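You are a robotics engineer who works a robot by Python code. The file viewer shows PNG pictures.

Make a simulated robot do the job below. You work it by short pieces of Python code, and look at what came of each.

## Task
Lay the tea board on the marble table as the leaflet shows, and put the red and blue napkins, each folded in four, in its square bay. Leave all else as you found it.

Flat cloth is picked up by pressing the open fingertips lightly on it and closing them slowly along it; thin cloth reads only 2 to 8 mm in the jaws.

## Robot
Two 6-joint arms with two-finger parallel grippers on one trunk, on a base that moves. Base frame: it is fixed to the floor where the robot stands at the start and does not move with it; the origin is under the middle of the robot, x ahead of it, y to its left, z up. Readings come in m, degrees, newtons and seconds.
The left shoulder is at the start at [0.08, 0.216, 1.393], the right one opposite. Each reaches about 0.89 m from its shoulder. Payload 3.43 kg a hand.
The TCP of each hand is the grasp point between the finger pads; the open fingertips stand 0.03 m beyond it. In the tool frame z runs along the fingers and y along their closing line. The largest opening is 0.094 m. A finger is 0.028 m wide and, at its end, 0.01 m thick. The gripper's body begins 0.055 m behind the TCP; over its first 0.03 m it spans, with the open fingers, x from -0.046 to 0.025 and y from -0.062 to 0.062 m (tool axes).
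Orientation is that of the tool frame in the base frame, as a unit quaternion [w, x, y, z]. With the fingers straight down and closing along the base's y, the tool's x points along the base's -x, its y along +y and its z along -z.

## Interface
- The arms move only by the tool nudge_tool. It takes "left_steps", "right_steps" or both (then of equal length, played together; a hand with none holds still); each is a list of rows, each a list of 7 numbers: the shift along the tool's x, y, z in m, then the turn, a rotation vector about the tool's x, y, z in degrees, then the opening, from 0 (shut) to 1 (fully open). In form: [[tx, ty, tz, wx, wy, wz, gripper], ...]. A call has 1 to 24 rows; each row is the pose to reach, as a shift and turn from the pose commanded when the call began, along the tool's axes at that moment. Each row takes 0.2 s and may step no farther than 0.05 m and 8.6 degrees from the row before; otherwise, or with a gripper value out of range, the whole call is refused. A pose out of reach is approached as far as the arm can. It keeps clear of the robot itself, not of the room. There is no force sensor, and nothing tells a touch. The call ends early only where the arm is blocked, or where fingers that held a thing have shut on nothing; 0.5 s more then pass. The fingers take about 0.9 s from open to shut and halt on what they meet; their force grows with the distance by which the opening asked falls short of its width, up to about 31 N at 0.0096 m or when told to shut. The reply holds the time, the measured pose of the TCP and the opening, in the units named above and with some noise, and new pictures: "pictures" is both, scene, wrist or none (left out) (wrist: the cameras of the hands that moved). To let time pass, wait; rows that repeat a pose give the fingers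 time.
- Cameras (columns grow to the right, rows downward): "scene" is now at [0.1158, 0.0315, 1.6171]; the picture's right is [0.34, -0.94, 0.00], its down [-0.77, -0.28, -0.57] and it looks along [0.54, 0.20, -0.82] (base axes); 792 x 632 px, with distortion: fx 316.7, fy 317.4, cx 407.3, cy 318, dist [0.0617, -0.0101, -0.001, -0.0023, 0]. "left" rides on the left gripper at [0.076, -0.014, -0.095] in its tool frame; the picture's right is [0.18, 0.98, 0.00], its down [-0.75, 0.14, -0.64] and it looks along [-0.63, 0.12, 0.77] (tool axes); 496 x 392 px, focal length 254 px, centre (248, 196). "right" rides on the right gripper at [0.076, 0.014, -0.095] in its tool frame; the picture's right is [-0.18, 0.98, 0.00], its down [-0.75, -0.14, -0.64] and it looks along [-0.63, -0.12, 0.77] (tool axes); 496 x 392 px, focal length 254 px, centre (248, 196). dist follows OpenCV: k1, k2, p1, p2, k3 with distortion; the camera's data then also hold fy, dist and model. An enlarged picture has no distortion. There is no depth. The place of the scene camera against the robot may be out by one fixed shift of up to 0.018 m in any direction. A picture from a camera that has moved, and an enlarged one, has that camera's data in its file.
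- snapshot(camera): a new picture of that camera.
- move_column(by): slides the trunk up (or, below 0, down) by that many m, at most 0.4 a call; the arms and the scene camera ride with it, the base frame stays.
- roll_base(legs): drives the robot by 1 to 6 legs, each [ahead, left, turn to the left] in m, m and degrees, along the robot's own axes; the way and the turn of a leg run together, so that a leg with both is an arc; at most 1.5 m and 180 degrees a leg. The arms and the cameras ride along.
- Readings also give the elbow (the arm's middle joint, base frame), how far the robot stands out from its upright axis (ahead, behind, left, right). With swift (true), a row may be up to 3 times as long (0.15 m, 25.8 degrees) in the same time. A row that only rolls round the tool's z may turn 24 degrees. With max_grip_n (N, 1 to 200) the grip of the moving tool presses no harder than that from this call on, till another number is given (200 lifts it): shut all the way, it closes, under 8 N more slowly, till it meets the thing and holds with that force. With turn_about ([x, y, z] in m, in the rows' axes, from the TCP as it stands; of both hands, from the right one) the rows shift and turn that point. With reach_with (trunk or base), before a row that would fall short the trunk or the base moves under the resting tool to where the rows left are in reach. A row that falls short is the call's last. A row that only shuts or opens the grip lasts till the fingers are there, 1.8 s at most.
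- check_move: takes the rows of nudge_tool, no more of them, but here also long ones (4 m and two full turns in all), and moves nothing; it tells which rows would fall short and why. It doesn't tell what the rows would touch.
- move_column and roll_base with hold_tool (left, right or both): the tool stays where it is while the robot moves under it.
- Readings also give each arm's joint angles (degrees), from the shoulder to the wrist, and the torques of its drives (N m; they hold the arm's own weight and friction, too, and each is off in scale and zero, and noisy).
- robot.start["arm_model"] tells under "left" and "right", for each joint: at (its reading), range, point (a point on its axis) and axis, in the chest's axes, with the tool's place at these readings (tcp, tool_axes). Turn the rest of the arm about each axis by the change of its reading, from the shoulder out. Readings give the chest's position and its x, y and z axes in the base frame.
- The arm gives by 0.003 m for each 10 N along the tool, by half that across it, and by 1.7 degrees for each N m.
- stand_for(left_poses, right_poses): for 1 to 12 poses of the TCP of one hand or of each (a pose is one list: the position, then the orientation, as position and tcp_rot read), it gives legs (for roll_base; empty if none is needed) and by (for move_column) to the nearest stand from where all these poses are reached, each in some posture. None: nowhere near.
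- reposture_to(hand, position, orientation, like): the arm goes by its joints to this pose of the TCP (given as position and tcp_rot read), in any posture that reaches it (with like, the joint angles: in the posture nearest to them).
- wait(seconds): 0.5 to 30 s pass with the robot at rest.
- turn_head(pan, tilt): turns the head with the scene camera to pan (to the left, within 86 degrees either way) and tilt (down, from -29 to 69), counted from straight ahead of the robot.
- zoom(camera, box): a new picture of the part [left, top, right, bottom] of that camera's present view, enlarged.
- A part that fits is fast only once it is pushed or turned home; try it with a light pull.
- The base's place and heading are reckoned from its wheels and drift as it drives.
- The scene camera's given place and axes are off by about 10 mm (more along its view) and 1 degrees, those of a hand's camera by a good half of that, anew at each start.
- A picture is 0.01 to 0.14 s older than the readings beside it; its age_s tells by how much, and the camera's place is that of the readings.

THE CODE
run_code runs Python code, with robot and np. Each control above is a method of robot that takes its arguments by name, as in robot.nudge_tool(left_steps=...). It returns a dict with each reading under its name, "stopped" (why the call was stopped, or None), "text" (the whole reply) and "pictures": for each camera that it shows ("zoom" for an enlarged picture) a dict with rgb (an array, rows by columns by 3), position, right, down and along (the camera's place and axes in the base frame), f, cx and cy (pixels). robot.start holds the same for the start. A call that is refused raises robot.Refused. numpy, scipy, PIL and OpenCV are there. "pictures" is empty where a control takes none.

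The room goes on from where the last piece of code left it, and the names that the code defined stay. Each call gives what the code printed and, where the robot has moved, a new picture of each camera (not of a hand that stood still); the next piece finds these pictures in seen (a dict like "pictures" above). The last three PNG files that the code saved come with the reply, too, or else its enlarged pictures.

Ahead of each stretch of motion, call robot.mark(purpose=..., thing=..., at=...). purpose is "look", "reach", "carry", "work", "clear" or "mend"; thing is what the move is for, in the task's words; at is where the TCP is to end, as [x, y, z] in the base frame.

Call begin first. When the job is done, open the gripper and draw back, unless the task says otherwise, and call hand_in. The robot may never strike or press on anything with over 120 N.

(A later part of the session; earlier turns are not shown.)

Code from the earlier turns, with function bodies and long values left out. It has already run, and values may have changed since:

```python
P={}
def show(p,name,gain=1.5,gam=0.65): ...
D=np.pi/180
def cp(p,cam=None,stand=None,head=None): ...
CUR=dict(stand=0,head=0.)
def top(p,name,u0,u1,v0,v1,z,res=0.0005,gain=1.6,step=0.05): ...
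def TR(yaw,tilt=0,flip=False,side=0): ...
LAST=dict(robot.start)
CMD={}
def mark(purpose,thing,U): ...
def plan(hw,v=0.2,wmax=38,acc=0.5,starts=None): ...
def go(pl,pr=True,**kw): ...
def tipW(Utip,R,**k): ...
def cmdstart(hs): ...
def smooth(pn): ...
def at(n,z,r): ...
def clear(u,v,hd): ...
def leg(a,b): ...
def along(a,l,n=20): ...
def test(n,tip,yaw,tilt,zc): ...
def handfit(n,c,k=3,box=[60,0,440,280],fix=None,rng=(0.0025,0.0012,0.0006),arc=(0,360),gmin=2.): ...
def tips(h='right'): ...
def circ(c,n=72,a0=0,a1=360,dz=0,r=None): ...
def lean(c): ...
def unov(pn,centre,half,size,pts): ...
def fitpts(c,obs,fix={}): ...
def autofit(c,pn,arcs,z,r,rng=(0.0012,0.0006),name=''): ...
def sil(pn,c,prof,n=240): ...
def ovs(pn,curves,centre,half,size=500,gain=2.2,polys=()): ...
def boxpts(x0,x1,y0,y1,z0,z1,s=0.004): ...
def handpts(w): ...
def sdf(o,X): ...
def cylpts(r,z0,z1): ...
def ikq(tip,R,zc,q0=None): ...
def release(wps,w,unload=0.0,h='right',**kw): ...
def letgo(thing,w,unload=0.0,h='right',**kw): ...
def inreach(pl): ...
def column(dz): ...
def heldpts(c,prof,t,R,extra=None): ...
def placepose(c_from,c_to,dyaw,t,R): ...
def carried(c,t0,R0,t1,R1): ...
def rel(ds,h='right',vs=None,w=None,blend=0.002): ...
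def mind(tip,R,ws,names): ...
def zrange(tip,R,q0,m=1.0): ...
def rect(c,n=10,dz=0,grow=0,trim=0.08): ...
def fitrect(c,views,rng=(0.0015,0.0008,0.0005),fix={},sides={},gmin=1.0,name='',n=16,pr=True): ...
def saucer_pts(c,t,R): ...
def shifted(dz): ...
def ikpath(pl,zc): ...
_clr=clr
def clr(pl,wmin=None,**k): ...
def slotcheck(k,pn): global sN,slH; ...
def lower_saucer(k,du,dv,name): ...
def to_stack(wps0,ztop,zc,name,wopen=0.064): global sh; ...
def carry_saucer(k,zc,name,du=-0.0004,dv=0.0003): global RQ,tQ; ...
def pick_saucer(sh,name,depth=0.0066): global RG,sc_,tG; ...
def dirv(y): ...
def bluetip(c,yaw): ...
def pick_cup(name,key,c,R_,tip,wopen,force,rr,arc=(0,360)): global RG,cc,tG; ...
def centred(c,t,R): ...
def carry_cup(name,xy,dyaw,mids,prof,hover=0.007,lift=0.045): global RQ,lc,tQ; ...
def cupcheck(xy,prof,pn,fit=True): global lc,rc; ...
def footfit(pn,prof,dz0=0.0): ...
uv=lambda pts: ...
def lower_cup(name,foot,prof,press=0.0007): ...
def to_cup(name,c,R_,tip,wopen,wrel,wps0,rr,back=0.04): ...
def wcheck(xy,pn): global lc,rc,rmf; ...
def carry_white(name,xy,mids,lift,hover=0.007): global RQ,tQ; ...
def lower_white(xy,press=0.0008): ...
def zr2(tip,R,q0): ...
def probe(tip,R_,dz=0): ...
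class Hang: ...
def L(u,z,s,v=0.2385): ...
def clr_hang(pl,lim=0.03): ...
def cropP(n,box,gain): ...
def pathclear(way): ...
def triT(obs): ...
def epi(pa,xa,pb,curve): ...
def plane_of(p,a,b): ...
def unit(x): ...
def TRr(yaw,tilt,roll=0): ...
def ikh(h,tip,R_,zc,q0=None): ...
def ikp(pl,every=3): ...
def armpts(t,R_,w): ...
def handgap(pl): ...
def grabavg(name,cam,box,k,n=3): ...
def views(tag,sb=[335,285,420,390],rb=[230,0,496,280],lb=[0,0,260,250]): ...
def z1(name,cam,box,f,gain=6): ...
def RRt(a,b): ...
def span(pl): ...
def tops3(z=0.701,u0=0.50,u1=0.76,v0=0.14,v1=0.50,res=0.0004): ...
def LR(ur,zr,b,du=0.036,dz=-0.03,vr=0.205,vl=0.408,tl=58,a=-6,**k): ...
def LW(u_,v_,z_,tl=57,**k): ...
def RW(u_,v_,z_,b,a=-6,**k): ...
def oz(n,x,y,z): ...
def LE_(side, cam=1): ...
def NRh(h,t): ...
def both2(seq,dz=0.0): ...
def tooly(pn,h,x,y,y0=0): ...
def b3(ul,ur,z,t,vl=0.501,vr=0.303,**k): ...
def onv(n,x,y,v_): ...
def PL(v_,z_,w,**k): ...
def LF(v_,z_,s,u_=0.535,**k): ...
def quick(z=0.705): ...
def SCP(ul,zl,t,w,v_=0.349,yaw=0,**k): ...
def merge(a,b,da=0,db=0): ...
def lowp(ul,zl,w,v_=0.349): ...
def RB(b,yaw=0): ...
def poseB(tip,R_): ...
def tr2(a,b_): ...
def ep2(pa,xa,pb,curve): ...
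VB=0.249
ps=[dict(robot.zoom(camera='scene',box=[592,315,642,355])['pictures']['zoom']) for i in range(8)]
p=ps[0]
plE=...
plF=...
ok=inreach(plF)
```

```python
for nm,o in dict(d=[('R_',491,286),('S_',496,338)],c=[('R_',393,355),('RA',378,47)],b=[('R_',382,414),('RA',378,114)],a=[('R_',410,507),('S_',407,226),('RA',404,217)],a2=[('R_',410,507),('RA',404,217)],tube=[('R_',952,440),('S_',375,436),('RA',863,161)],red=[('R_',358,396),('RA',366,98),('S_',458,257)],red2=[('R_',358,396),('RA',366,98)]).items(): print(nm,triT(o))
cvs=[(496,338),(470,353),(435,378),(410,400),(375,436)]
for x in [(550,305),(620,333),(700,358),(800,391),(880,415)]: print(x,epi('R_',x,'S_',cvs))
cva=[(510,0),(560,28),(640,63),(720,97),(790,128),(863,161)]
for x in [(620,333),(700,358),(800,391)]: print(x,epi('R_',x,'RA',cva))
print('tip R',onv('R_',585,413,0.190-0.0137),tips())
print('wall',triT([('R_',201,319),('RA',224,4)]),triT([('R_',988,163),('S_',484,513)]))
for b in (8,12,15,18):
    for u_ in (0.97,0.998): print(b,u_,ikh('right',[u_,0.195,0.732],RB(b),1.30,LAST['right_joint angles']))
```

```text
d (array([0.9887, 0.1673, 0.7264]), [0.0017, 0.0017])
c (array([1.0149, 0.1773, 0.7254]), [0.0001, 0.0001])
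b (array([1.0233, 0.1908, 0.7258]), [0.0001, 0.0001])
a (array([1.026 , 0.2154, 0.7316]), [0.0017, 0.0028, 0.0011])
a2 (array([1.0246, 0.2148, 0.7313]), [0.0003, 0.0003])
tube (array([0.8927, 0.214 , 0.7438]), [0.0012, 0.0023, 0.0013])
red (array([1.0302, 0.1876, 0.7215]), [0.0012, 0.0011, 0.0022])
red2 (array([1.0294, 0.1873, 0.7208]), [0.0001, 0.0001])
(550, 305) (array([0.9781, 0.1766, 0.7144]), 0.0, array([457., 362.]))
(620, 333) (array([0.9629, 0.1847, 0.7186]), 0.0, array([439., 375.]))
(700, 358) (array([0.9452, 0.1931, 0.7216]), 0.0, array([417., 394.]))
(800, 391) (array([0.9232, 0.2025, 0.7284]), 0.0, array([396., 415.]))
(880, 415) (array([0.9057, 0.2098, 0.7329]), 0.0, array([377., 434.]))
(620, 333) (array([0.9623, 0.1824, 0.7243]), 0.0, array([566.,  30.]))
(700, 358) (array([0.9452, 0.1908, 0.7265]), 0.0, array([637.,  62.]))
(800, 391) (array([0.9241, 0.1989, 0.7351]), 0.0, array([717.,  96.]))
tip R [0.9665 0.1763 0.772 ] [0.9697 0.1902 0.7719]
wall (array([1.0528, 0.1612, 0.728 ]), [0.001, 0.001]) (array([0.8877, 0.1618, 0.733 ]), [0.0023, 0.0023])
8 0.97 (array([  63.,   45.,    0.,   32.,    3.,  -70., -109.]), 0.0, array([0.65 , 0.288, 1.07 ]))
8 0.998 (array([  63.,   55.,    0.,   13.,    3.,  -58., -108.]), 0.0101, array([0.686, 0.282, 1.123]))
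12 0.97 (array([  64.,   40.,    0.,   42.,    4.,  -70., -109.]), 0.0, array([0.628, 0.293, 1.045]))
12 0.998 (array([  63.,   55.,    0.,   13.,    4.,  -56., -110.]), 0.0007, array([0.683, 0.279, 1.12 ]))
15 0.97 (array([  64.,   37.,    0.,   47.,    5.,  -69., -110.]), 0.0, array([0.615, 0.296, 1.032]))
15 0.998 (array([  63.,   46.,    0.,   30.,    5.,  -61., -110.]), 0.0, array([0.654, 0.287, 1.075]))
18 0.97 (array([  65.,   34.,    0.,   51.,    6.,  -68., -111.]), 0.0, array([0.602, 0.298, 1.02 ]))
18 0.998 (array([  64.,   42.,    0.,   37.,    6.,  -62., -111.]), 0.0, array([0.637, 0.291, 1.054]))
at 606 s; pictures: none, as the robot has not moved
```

```python
P['RB_']=P['R_']; P['SB_']=P['S_']
plG=plan({'right':[tipW([0.975,0.192,0.738],RB(16),v=0.05,blend=0.004),tipW([0.976,0.192,0.7282],RB(17),v=0.018,blend=0.001),tipW([0.989,0.196,0.7282],RB(17),v=0.018)]},v=0.03,wmax=22,acc=0.2,starts=cmdstart(['right']))
ok=inreach(plG); ikp(plG); _clr(plG,lim=0.03); assert ok
mark('work','blue napkin',plG['path']['right'][-1][0]); go(plG)
s=grabavg('S_','scene',[580,305,690,395],6,n=3); show(P['S_'],'a',5,0.65)
r_=grabavg('R_','right',[60,0,400,250],3,n=3); show(P['R_'],'b',6,0.6)
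top(cp('R_'),'c',0.87,1.07,0.14,0.34,0.726,res=0.00025,gain=4,step=0.02)
```

```text
right 11 rows; worst e 0.0 max step [1, 6, 0, 10, 2, 4, 1] min|J6| 63.0 end [64, 40, 0, 39, 6, -63, -110] J7 -111.0 -107.5 J5 0.2 6.0
  clear: [('board', 'fp', 4.1, 8.0), ('board', 'fm', 7.2, 8.0), ('bayR', 'fp', 13.3, 4.75), ('bayR', 'fm', 13.3, 5.25), ('table', 'fp', 26.4, 8.0), ('table', 'fm', 29.5, 8.0)]
t 608.2 chest [0.1713 0.4696 1.2999] 45.43
  left [0.3407 0.9707 0.9998] read-cam [ 0.9 -0.8 -0.7] z [ 0.42   0.432 -0.798] y [0.556 0.572 0.602] w 0.054 q [2.8, 1.3, 0.0, 140.0, 1.5, -104.2, -91.8] tq [0.78, 8.06, 0.73, 7.61, 0.08, 0.92, 0.08]
  right [0.9799 0.1962 0.7575] read-cam [0.2 0.2 1.2] z [ 0.293  0.004 -0.956] y [-0.956  0.001 -0.293] w 0.0 q [63.8, 40.1, 0.0, 39.9, 6.1, -63.9, -110.3] tq [-0.66, 21.26, -0.39, 6.13, 0.07, 0.32, 0.1]
  err right [-0.3  0.2  0.6] [ 0.25 -0.06 -0.01]
at 608 s; pictures: scene, right, a.png, b.png, c.png
```

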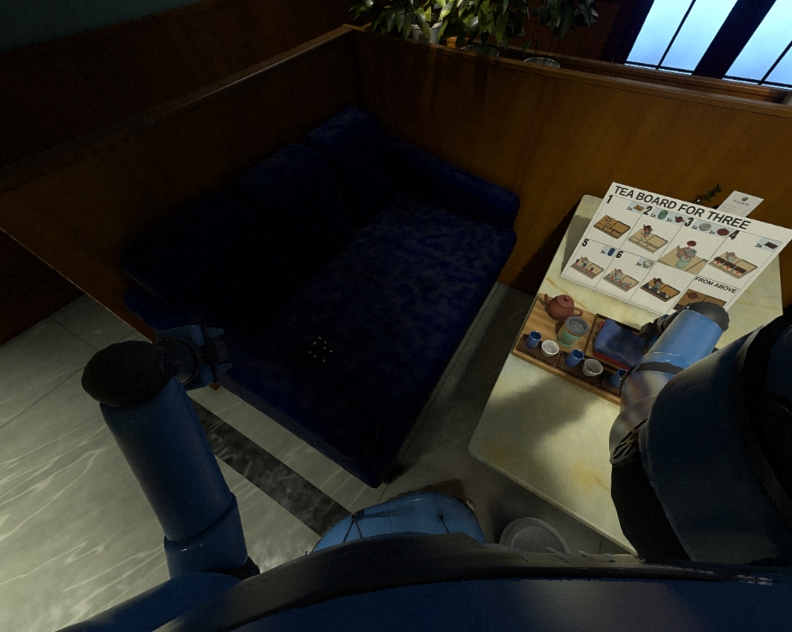

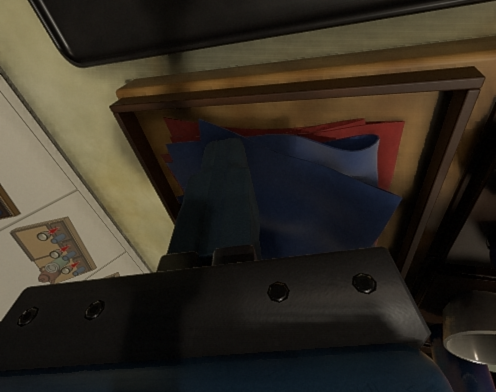

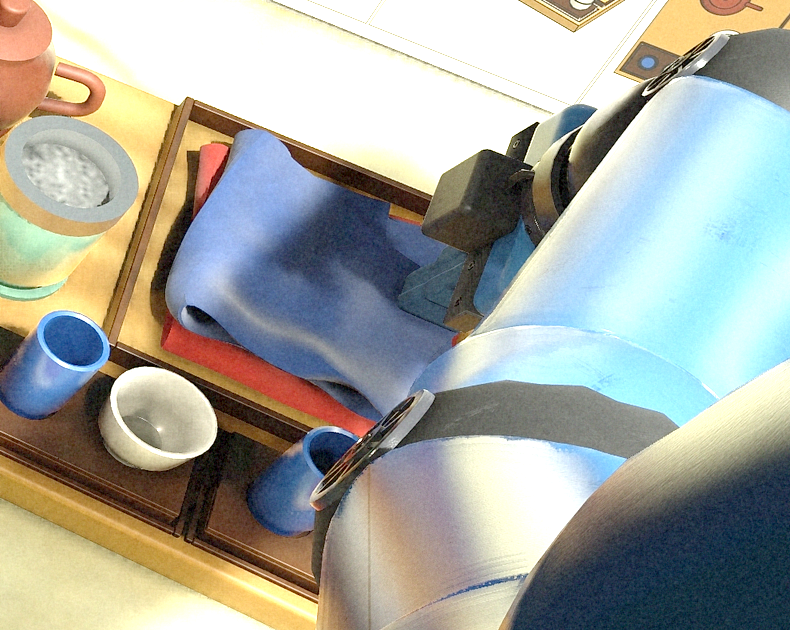

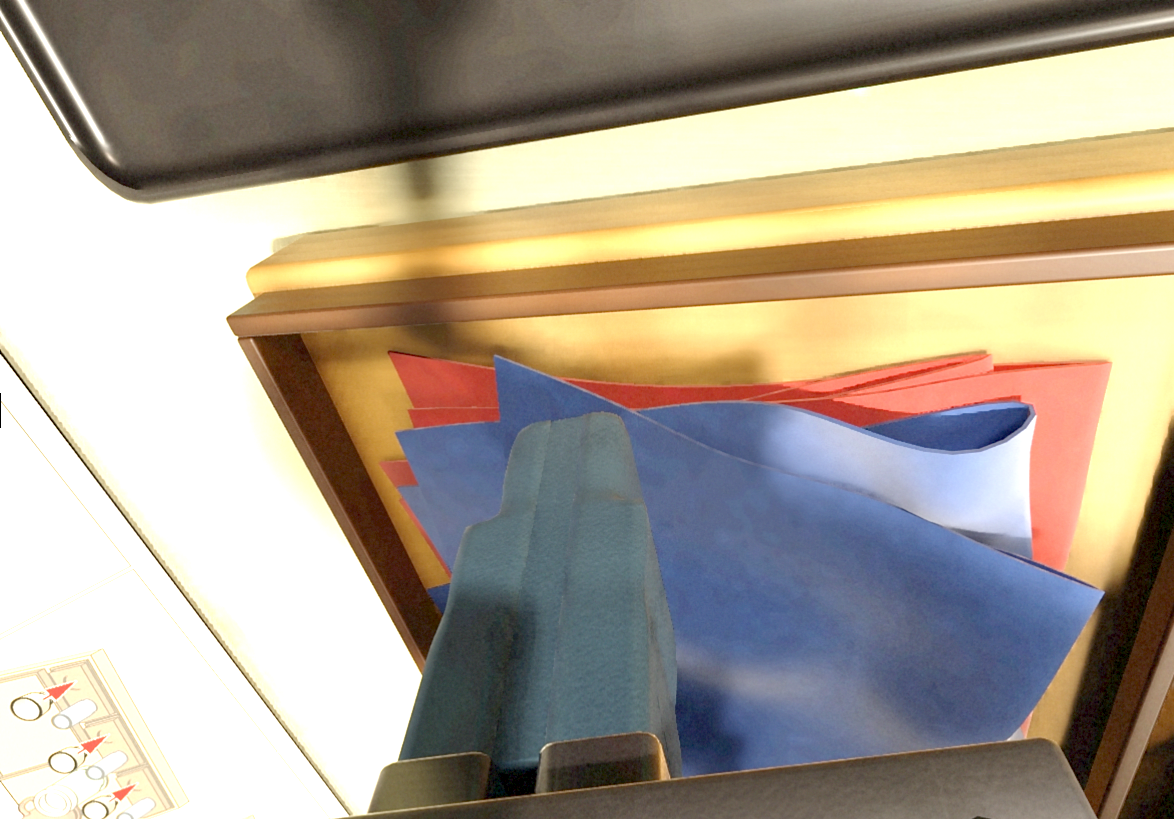

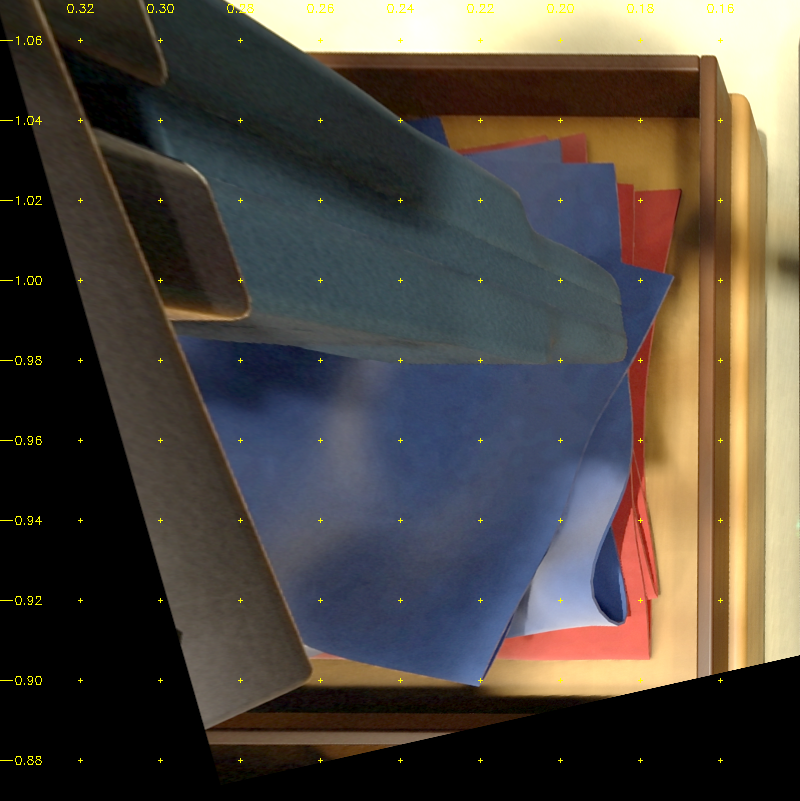

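```python
plH=plan({'right':[tipW([0.988,0.196,0.750],RB(17),v=0.04,blend=0.01),tipW([0.955,0.212,0.776],RB(15),v=0.07,blend=0.02),tipW([0.918,0.226,0.776],RB(12),v=0.06)]},v=0.06,wmax=22,acc=0.3,starts=cmdstart(['right']))
ok=inreach(plH); ikp(plH); _clr(plH,lim=0.03); assert ok
mark('reach','blue napkin',plH['path']['right'][-1][0]); go(plH)
s=grabavg('S_','scene',[580,305,690,395],6,n=3); show(P['S_'],'a',5,0.65)
r_=grabavg('R_','right',[0,0,400,250],3,n=3); show(P['R_'],'b',6,0.6)
top(cp('R_'),'c',0.87,1.07,0.14,0.34,0.727,res=0.00025,gain=4,step=0.02)
```

```text
right 10 rows; worst e 0.0 max step [1, 3, 0, 6, 1, 4, 1] min|J6| 63.9 end [62, 26, 0, 74, 3, -88, -107] J7 -110.3 -107.0 J5 3.0 6.1
  clear: [('board', 'fp', 4.1, 0.0), ('board', 'fm', 7.2, 0.0), ('bayR', 'fp', 17.3, 0.0), ('bayR', 'fm', 17.3, 0.0), ('table', 'fp', 26.4, 0.0), ('table', 'fm', 29.5, 0.0)]
t 610.7 chest [0.1719 0.4696 1.2999] 45.43
  left [0.341  0.9707 0.9998] read-cam [ 0.9 -0.9 -0.8] z [ 0.419  0.432 -0.798] y [0.557 0.572 0.602] w 0.054 q [2.8, 1.3, 0.0, 140.0, 1.5, -104.3, -91.8] tq [0.86, 8.02, 0.65, 7.45, 0.01, 0.85, 0.05]
  right [0.9118 0.2268 0.8047] read-cam [0.1 0.2 1.2] z [ 0.211  0.    -0.978] y [-0.978  0.002 -0.211] w 0.0 q [62.3, 25.6, 0.0, 74.2, 3.5, -88.1, -106.6] tq [-0.04, 18.5, -0.34, 6.79, 0.08, 0.16, 0.05]
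  err right [-0.   0.8 -0.6] [ 0.03 -0.16 -0.1 ]
at 611 s; pictures: scene, right, a.png, b.png, c.png
```

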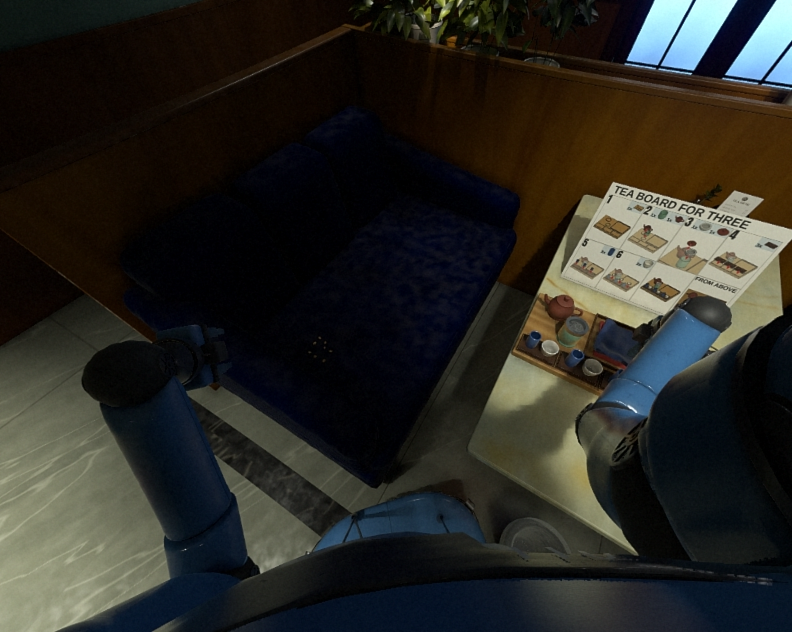

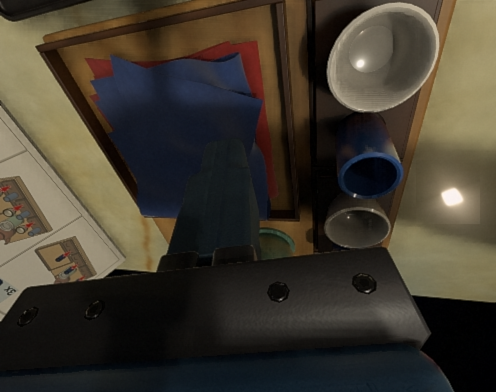

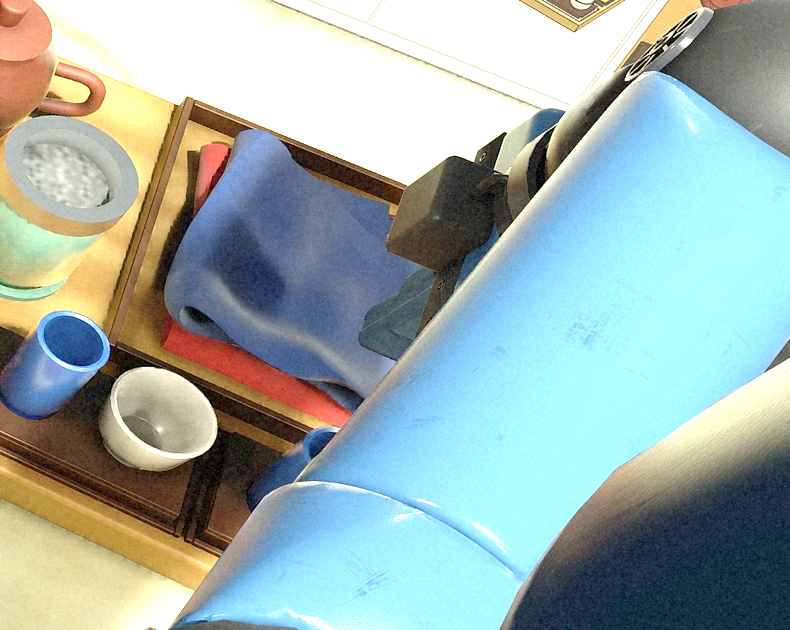

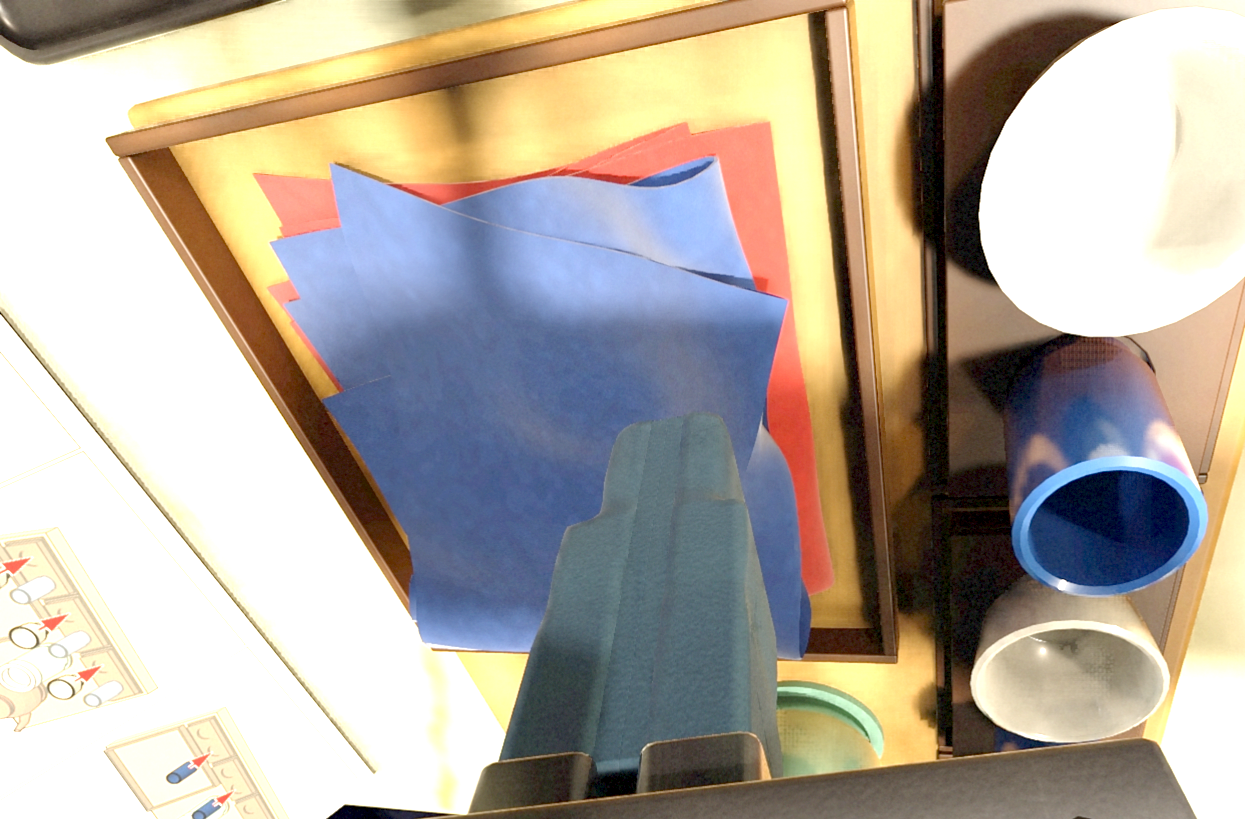

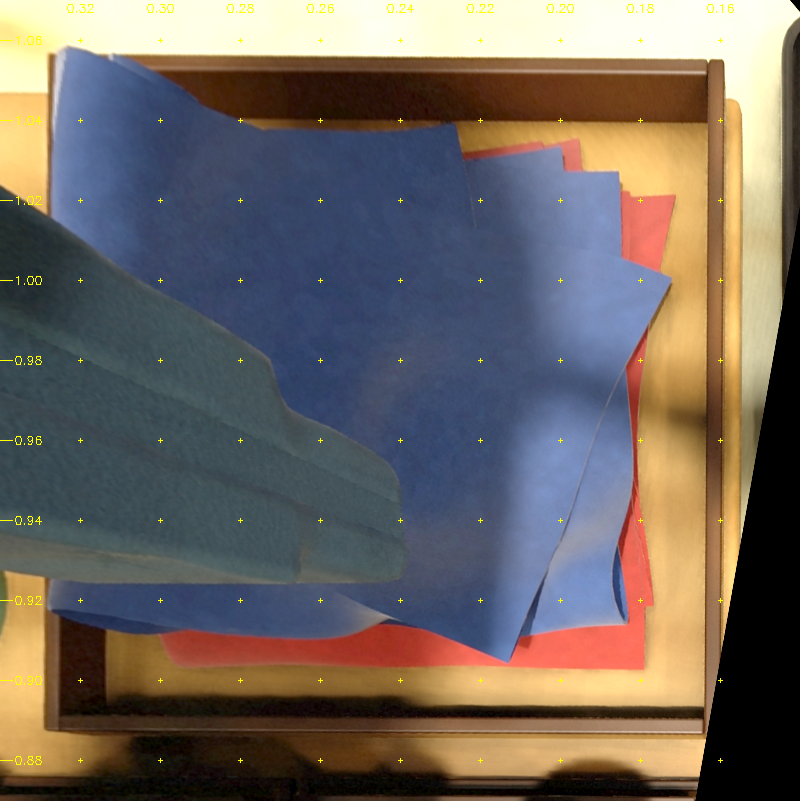

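```python
P['RC_']=P['R_']; P['SC_']=P['S_']
for yw,b in ((15,22),(15,25),(15,28),(0,25),(25,28)):
    for z_ in (0.775,0.731): print(yw,b,z_,ikh('right',[1.034,0.252,z_],TR(yw,b),1.30,[62,35,0,50,5,-70,-20]))
plI=plan({'right':[tipW([0.965,0.24,0.795],TRr(5,19,-45),w=0.018,v=0.1,blend=0.04),tipW([1.028,0.252,0.778],TR(15,26),w=0.03,v=0.08)]},v=0.1,wmax=40,acc=0.3,starts=cmdstart(['right']))
ok=inreach(plI); ikp(plI); _clr(plI,lim=0.05)
# the top layer's far edge, enhanced
ps=[dict(robot.zoom(camera='right',box=[70,80,200,183])['pictures']['zoom']) for i in range(12)]
p=ps[0]; p['rgb']=np.mean([q['rgb'].astype(float) for q in ps],0); p.update(cam='right',stand=5,head=CUR['head']); P['RZ']=p
top(cp('RZ'),'a',0.97,1.07,0.19,0.33,0.733,res=0.00014,gain=9,step=0.01)
ps=[dict(robot.zoom(camera='scene',box=[598,312,648,352])['pictures']['zoom']) for i in range(12)]
p=ps[0]; p['rgb']=np.mean([q['rgb'].astype(float) for q in ps],0); p.update(cam='scene',stand=5,head=CUR['head']); P['SZ']=p
top(cp('SZ'),'b',0.97,1.07,0.19,0.33,0.733,res=0.00014,gain=6,step=0.01)
```

```text
15 22 0.775 (array([ 60.,  43.,   0.,  42.,  12., -66., -32.]), 0.0, array([0.646, 0.307, 1.059]))
15 22 0.731 (array([ 60.,  51.,   0.,  18.,  14., -50., -37.]), 0.0, array([0.675, 0.3  , 1.098]))
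15 25 0.775 (array([ 60.,  40.,   0.,  46.,  14., -65., -34.]), 0.0, array([0.635, 0.308, 1.047]))
15 25 0.731 (array([ 60.,  45.,   0.,  29.,  15., -53., -37.]), 0.0, array([0.654, 0.302, 1.07 ]))
15 28 0.775 (array([ 61.,  38.,   0.,  49.,  16., -63., -35.]), 0.0, array([0.624, 0.308, 1.037]))
15 28 0.731 (array([ 61.,  42.,   0.,  34.,  18., -52., -39.]), 0.0, array([0.64 , 0.303, 1.054]))
0 25 0.775 (array([ 58.,  38.,   0.,  50.,   6., -64., -14.]), 0.0, array([0.626, 0.321, 1.036]))
0 25 0.731 (array([ 58.,  41.,   0.,  36.,   7., -53., -15.]), 0.0, array([0.64 , 0.318, 1.05 ]))
25 28 0.775 (array([ 63.,  41.,   0.,  43.,  20., -64., -48.]), 0.0, array([0.636, 0.297, 1.051]))
25 28 0.731 (array([ 63.,  48.,   0.,  22.,  24., -51., -54.]), 0.0, array([0.662, 0.289, 1.084]))
  right 12 rows; worst e 0.0 max step [1, 2, 0, 5, 2, 4, 8] min|J6| 66.0 end [61, 38, 0, 51, 14, -66, -34] J7 -106.6 -34.0 J5 3.5 14.0
  clear: [('B3', 'fp', 40.4, 0.0), ('bayN', 'fp', 43.2, 0.0), ('bayF', 'fm', 44.0, 12.0), ('W3', 'fp', 47.9, 0.0), ('bayF', 'fp', 48.7, 12.0), ('bayN', 'fm', 49.9, 0.0)]
at 611 s; pictures: scene, a.png, b.png
```

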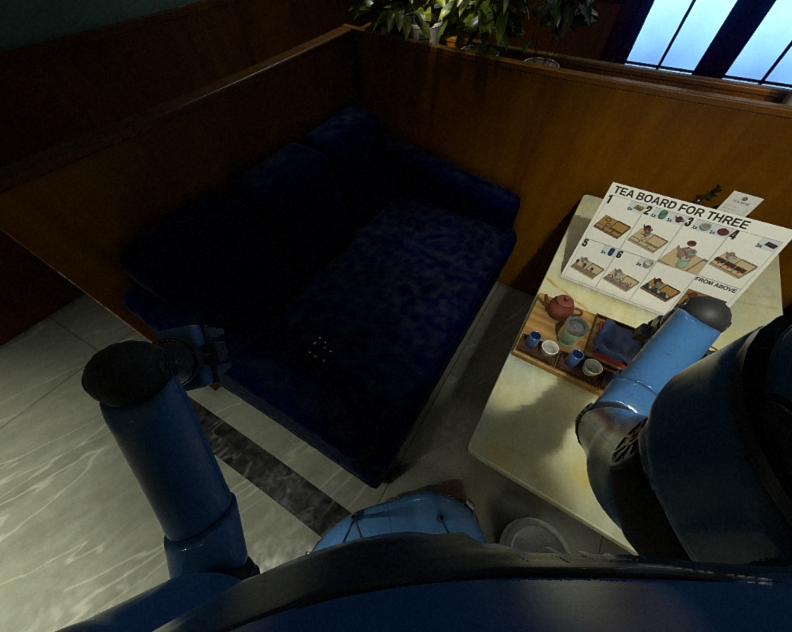

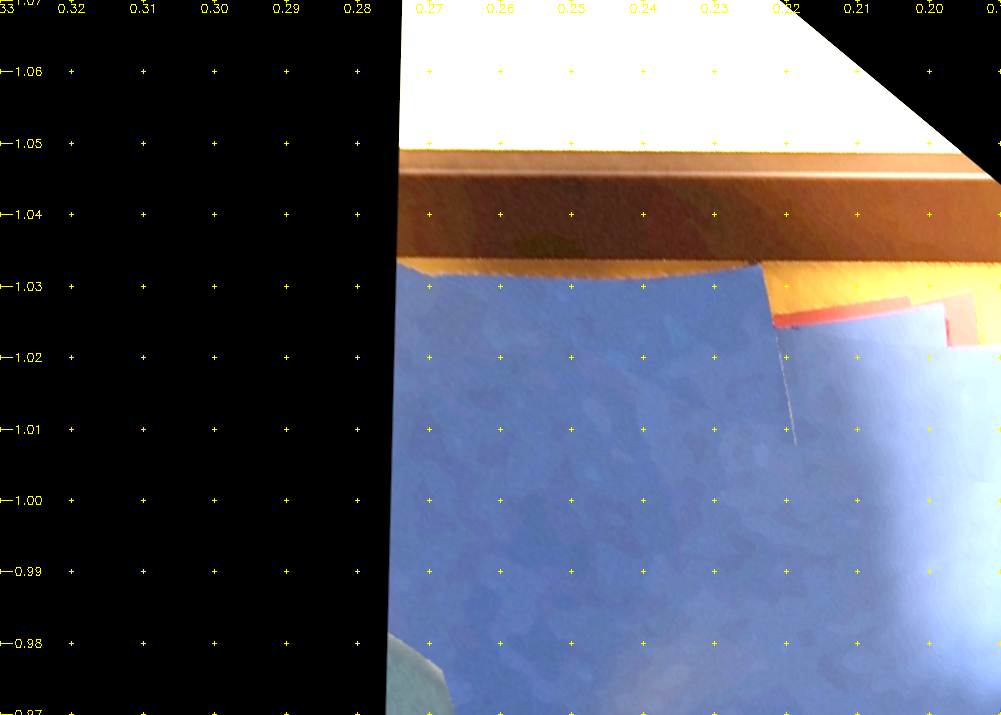

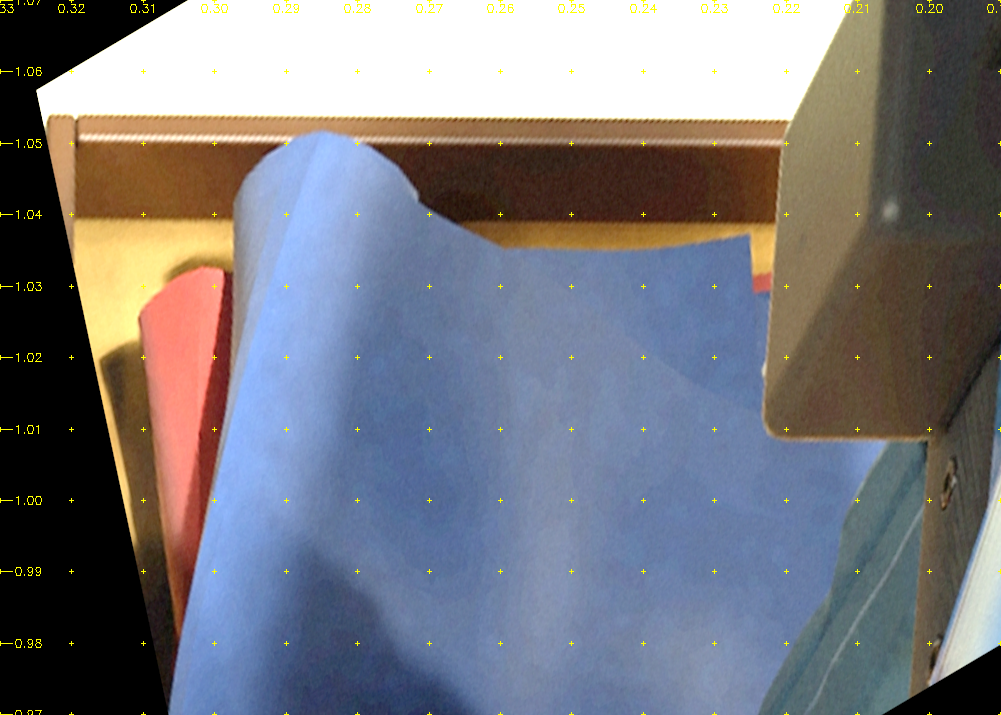

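```python
plI=plan({'right':[tipW([0.965,0.238,0.79],TRr(4,20,-45),w=0.016,v=0.1,blend=0.04),tipW([1.028,0.247,0.762],TR(9,28),w=0.024,v=0.08)]},v=0.1,wmax=40,acc=0.3,starts=cmdstart(['right']))
ok=inreach(plI); ikp(plI); _clr(plI,lim=0.05); assert ok
mark('reach','blue napkin',plI['path']['right'][-1][0]); go(plI)
s=grabavg('S_','scene',[580,305,690,395],6,n=3); show(P['S_'],'a',5,0.65)
r_=grabavg('R_','right',[60,0,440,250],3,n=5); show(P['R_'],'b',8,0.6)
top(cp('R_'),'c',0.95,1.07,0.16,0.33,0.730,res=0.00017,gain=8,step=0.01)
```

```text
right 13 rows; worst e 0.0 max step [1, 2, 0, 4, 1, 4, 8] min|J6| 61.0 end [61, 36, 0, 50, 13, -61, -28] J7 -106.6 -28.0 J5 3.5 13.0
  clear: [('bayF', 'fm', 31.0, 13.0), ('bayF', 'fp', 33.6, 13.0), ('board', 'fp', 34.6, 13.0), ('board', 'fm', 34.6, 13.0), ('B3', 'fp', 40.4, 0.0), ('B3', 'cam', 40.8, 13.0), ('bayN', 'fp', 43.2, 0.0), ('W3', 'fp', 47.9, 0.0), ('bayN', 'fm', 49.9, 0.0)]
t 613.8 chest [0.1717 0.4696 1.2999] 45.43
  left [0.3409 0.9706 0.9998] read-cam [ 0.9 -0.8 -0.7] z [ 0.42   0.432 -0.798] y [0.557 0.572 0.602] w 0.054 q [2.8, 1.3, 0.0, 140.0, 1.5, -104.3, -91.8] tq [0.95, 7.94, 0.88, 7.49, 0.06, 0.87, 0.07]
  right [1.0142 0.2452 0.7886] read-cam [ 0.1 -0.2  1.2] z [ 0.464  0.077 -0.883] y [-0.158  0.988  0.003] w 0.0241 q [60.6, 36.0, 0.0, 50.4, 12.8, -61.1, -27.9] tq [-0.06, 20.56, -0.31, 7.42, 0.27, 0.38, 0.03]
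  err right [0.1 0.4 0.1] [ 0.19 -0.01  0.06]
at 614 s; pictures: scene, right, a.png, b.png, c.png
```

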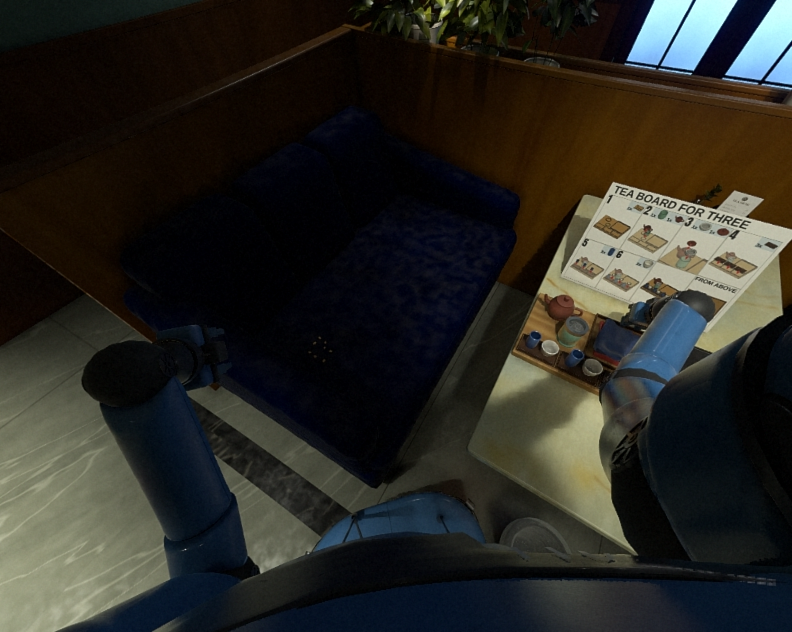

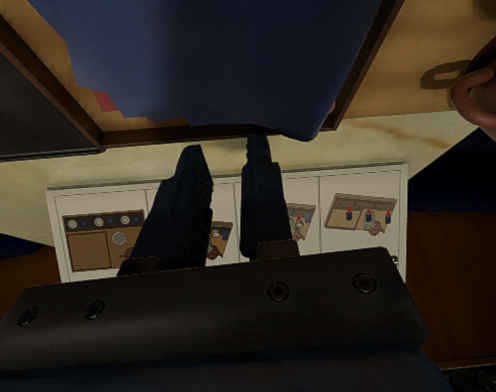

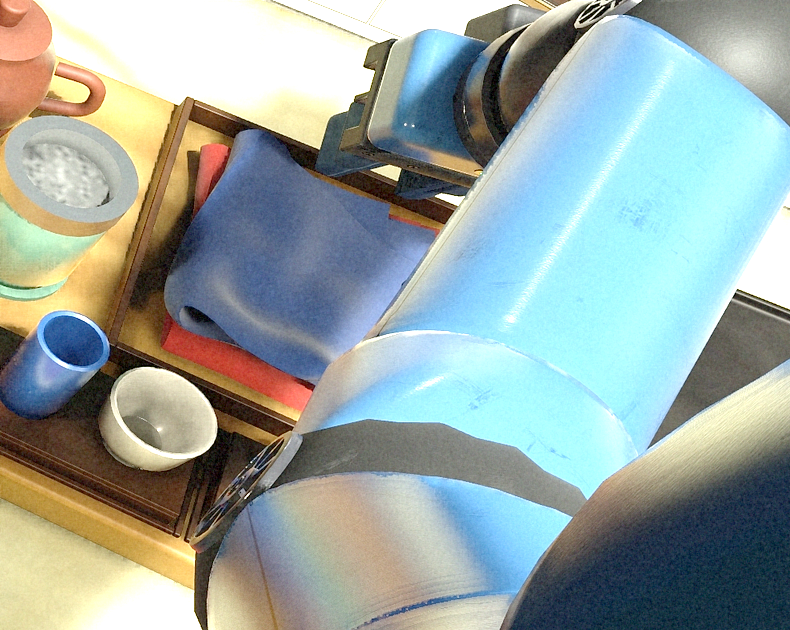

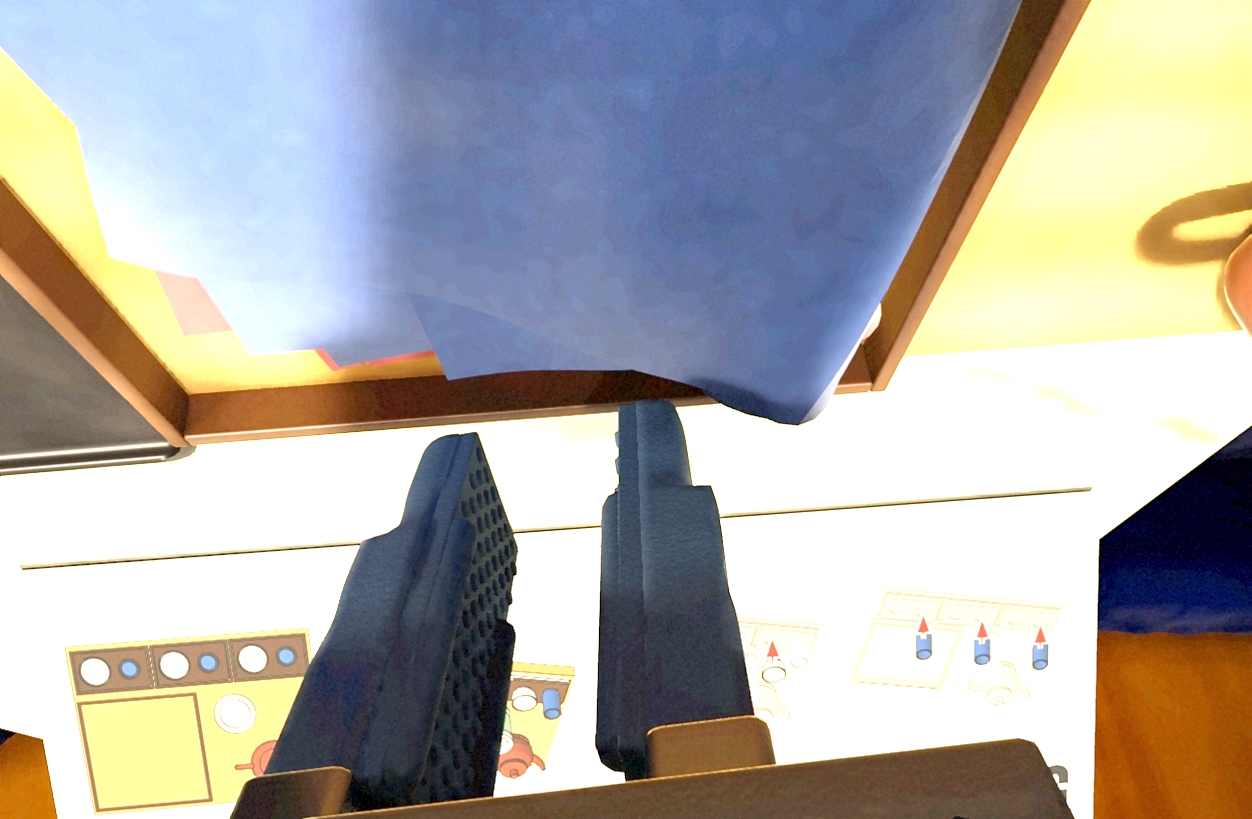

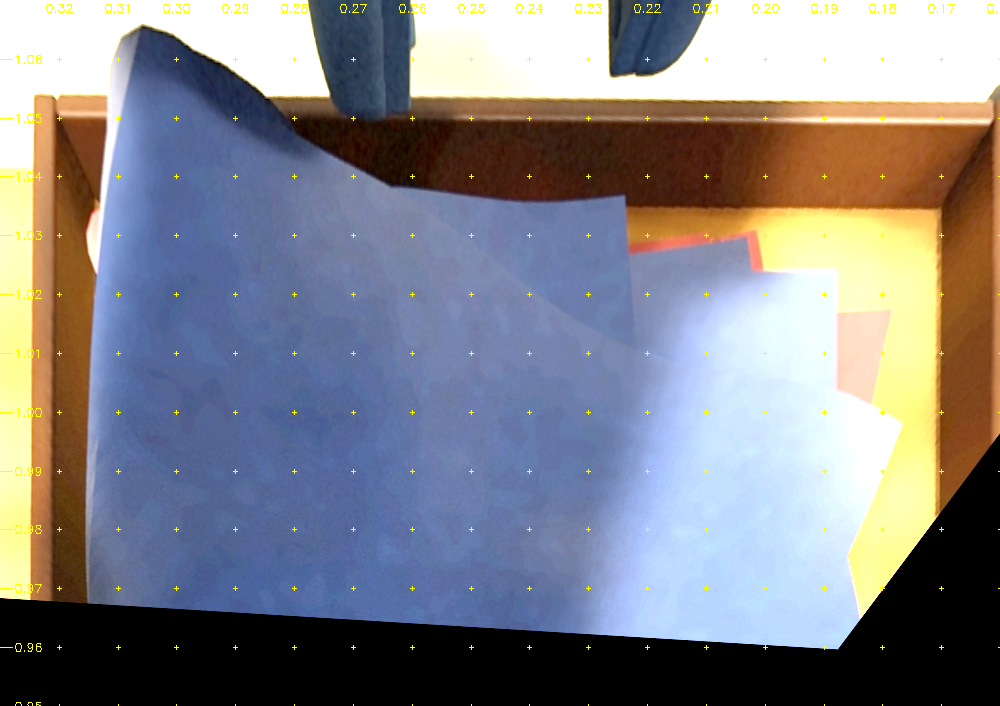

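```python
P['RD_']=P['R_']; P['SD_']=P['S_']
def SPR(w,z_=0.7313):
    k=(w-0.024)/0.022; yw=9-8*k; R_=TR(yw,28,side=1.5)
    mid=np.array([1.0235,0.2455+0.004*k]); tp=np.r_[mid+0.011*np.array([np.cos(yw*D),np.sin(yw*D)]),z_]
    return tp,R_
tp0,R0_=SPR(0.024)
plJ=plan({'right':[tipW(tp0+[0,0,0.008],R0_,w=0.024,v=0.04,blend=0.003),tipW(tp0,R0_,w=0.024,v=0.018)]},v=0.03,acc=0.2,starts=cmdstart(['right']))
for w in (0.0277,0.0314,0.035):
    tp_,R_=SPR(w); plJ['path']['right'].append((tp_-0.03*R_[:,2],R_,w))
ok=inreach(plJ); ikp(plJ); _clr(plJ,lim=0.03); assert ok
mark('work','blue napkin',plJ['path']['right'][-1][0]); go(plJ)
s=grabavg('S_','scene',[580,305,690,395],6,n=3); show(P['S_'],'a',5,0.65)
r_=grabavg('R_','right',[60,0,440,250],3,n=5); show(P['R_'],'b',8,0.6)
top(cp('R_'),'c',0.95,1.07,0.16,0.33,0.728,res=0.00017,gain=8,step=0.01)
```

```text
right 9 rows; worst e 0.0 max step [1, 2, 0, 4, 1, 3, 2] min|J6| 52.0 end [60, 40, 0, 37, 13, -52, -26] J7 -32.0 -26.0 J5 12.8 16.0
  clear: [('bayF', 'fm', 0.8, 9.0), ('board', 'fm', 3.2, 9.0), ('bayF', 'fp', 3.8, 9.0), ('board', 'fp', 4.1, 6.0), ('B3', 'cam', 20.6, 6.0), ('table', 'fm', 25.5, 9.0), ('table', 'fp', 26.4, 6.0)]
t 615.9 chest [0.171  0.4697 1.2999] 45.43
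  left [0.3406 0.9707 0.9997] read-cam [ 0.8 -0.8 -0.7] z [ 0.42   0.432 -0.798] y [0.556 0.572 0.602] w 0.054 q [2.8, 1.3, 0.0, 140.0, 1.5, -104.2, -91.8] tq [1.17, 8.09, 0.76, 7.22, 0.09, 0.96, 0.03]
  right [1.0211 0.2464 0.7591] read-cam [-0.1 -0.2  1.4] z [ 0.466  0.065 -0.883] y [-0.099  0.995  0.021] w 0.0346 q [60.1, 39.9, 0.0, 37.8, 13.1, -52.2, -25.8] tq [-0.81, 19.58, -0.28, 5.26, 0.14, 0.05, 0.08]
  err right [ 0.6 -0.   1.4] [-0.12 -0.02 -0.05]
at 616 s; pictures: scene, right, a.png, b.png, c.png
```

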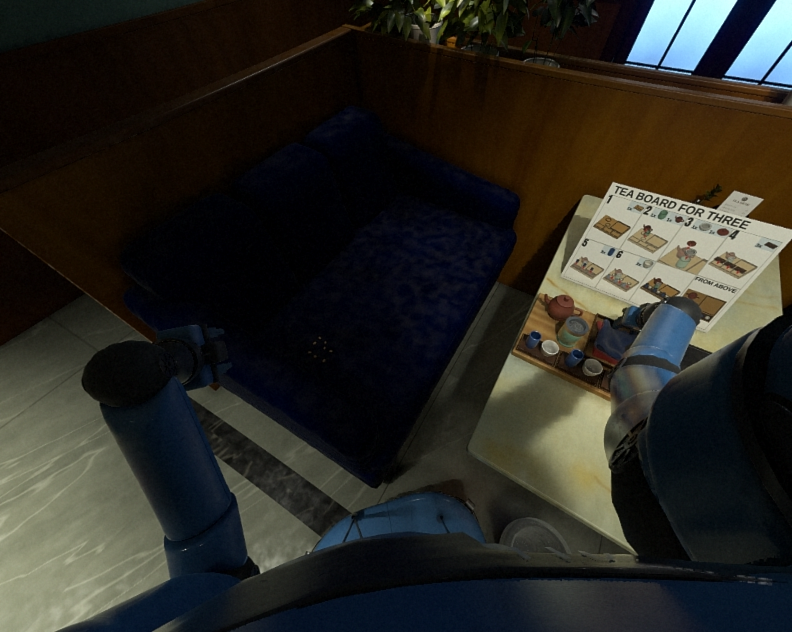

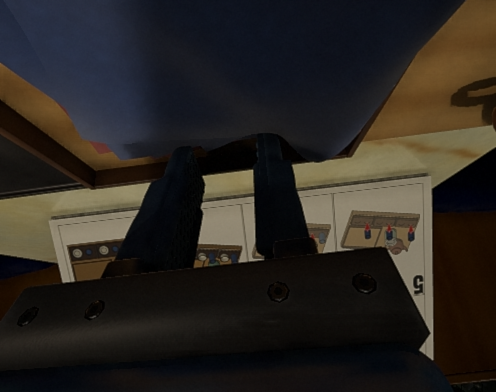

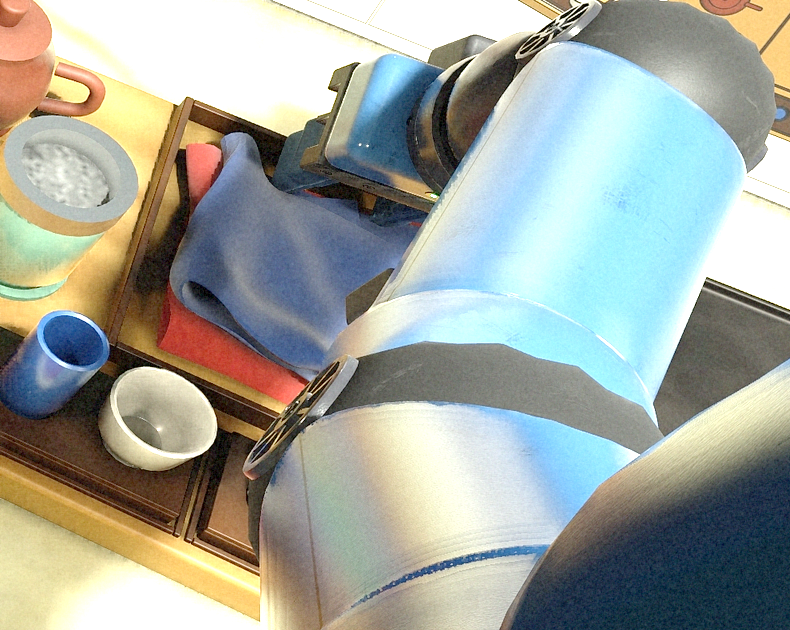

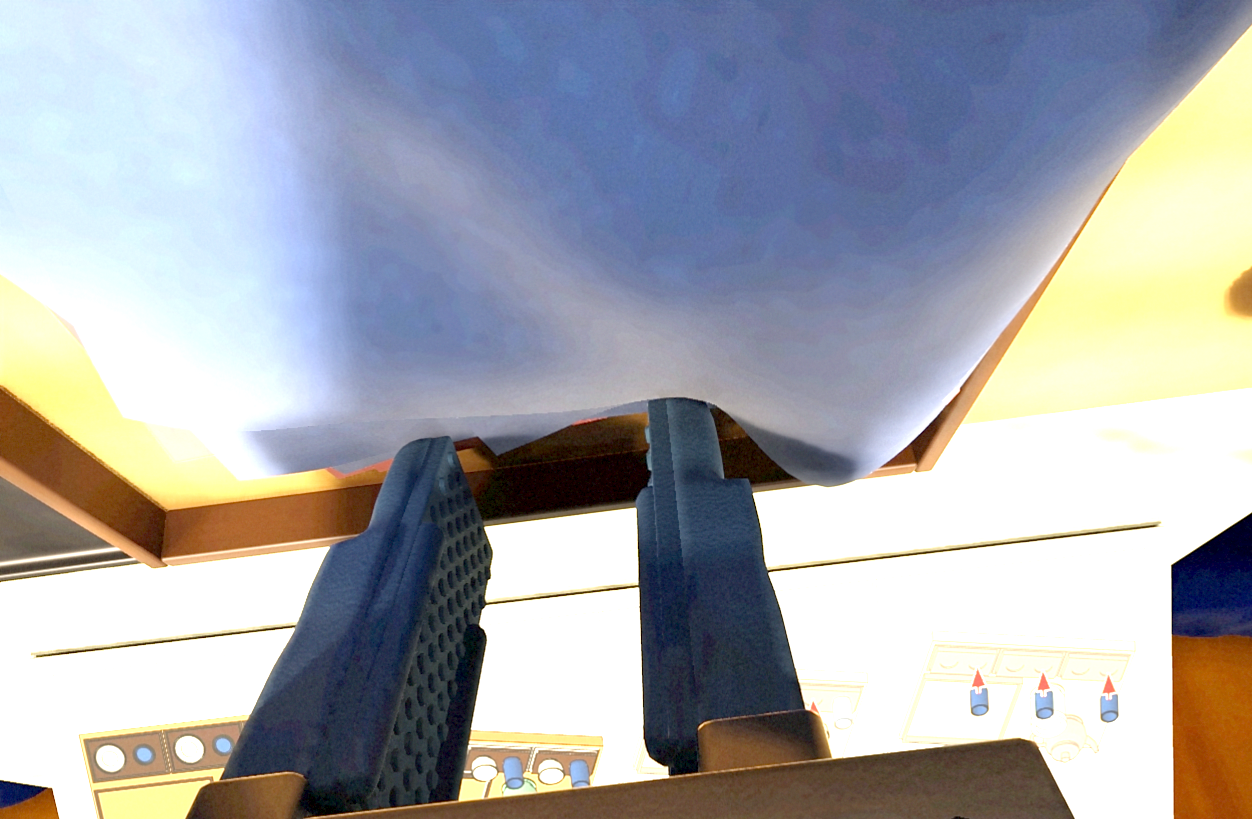

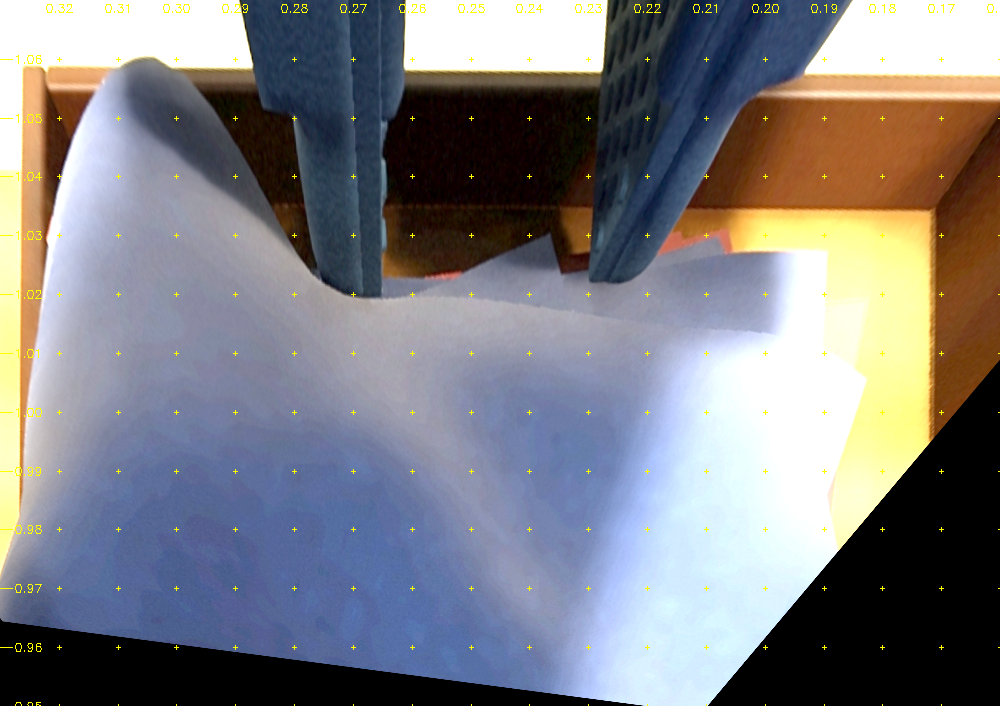

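```python
P['RE_']=P['R_']; P['SE_']=P['S_']
t0,R0=CMD['right']; tp0=t0+0.03*R0[:,2]
plK=plan({'right':[tipW(tp0+[-0.001,0,0.010],R0,v=0.025,blend=0.004),tipW(tp0+[-0.012,0,0.036],R0,v=0.05)]},v=0.03,acc=0.2,starts=cmdstart(['right']))
mark('clear','blue napkin',plK['path']['right'][-1][0]); go(plK)
s=grabavg('S_','scene',[580,305,690,395],6,n=6); show(P['S_'],'a',5,0.65)
r_=grabavg('R_','right',[0,0,440,250],3,n=6); show(P['R_'],'b',6,0.6)
top(cp('R_'),'c',0.93,1.07,0.16,0.33,0.728,res=0.00017,gain=6,step=0.01)
```

```text
t 617.6 chest [0.1717 0.4697 1.2999] 45.43
  left [0.3409 0.9708 0.9998] read-cam [ 0.9 -0.8 -0.7] z [ 0.42   0.432 -0.798] y [0.557 0.572 0.602] w 0.054 q [2.8, 1.3, 0.0, 140.0, 1.5, -104.3, -91.8] tq [1.02, 7.51, 1.02, 7.34, 0.04, 0.91, 0.07]
  right [1.0088 0.2471 0.7934] read-cam [ 0.2 -0.1  1.3] z [ 0.463  0.064 -0.884] y [-0.099  0.995  0.021] w 0.0346 q [60.3, 34.3, 0.0, 54.2, 11.7, -63.0, -23.2] tq [0.1, 20.65, -0.31, 7.08, 0.21, 0.31, 0.09]
  err right [ 0.3  0.6 -0.3] [-0.15  0.14 -0.03]
at 618 s; pictures: scene, right, a.png, b.png, c.png
```

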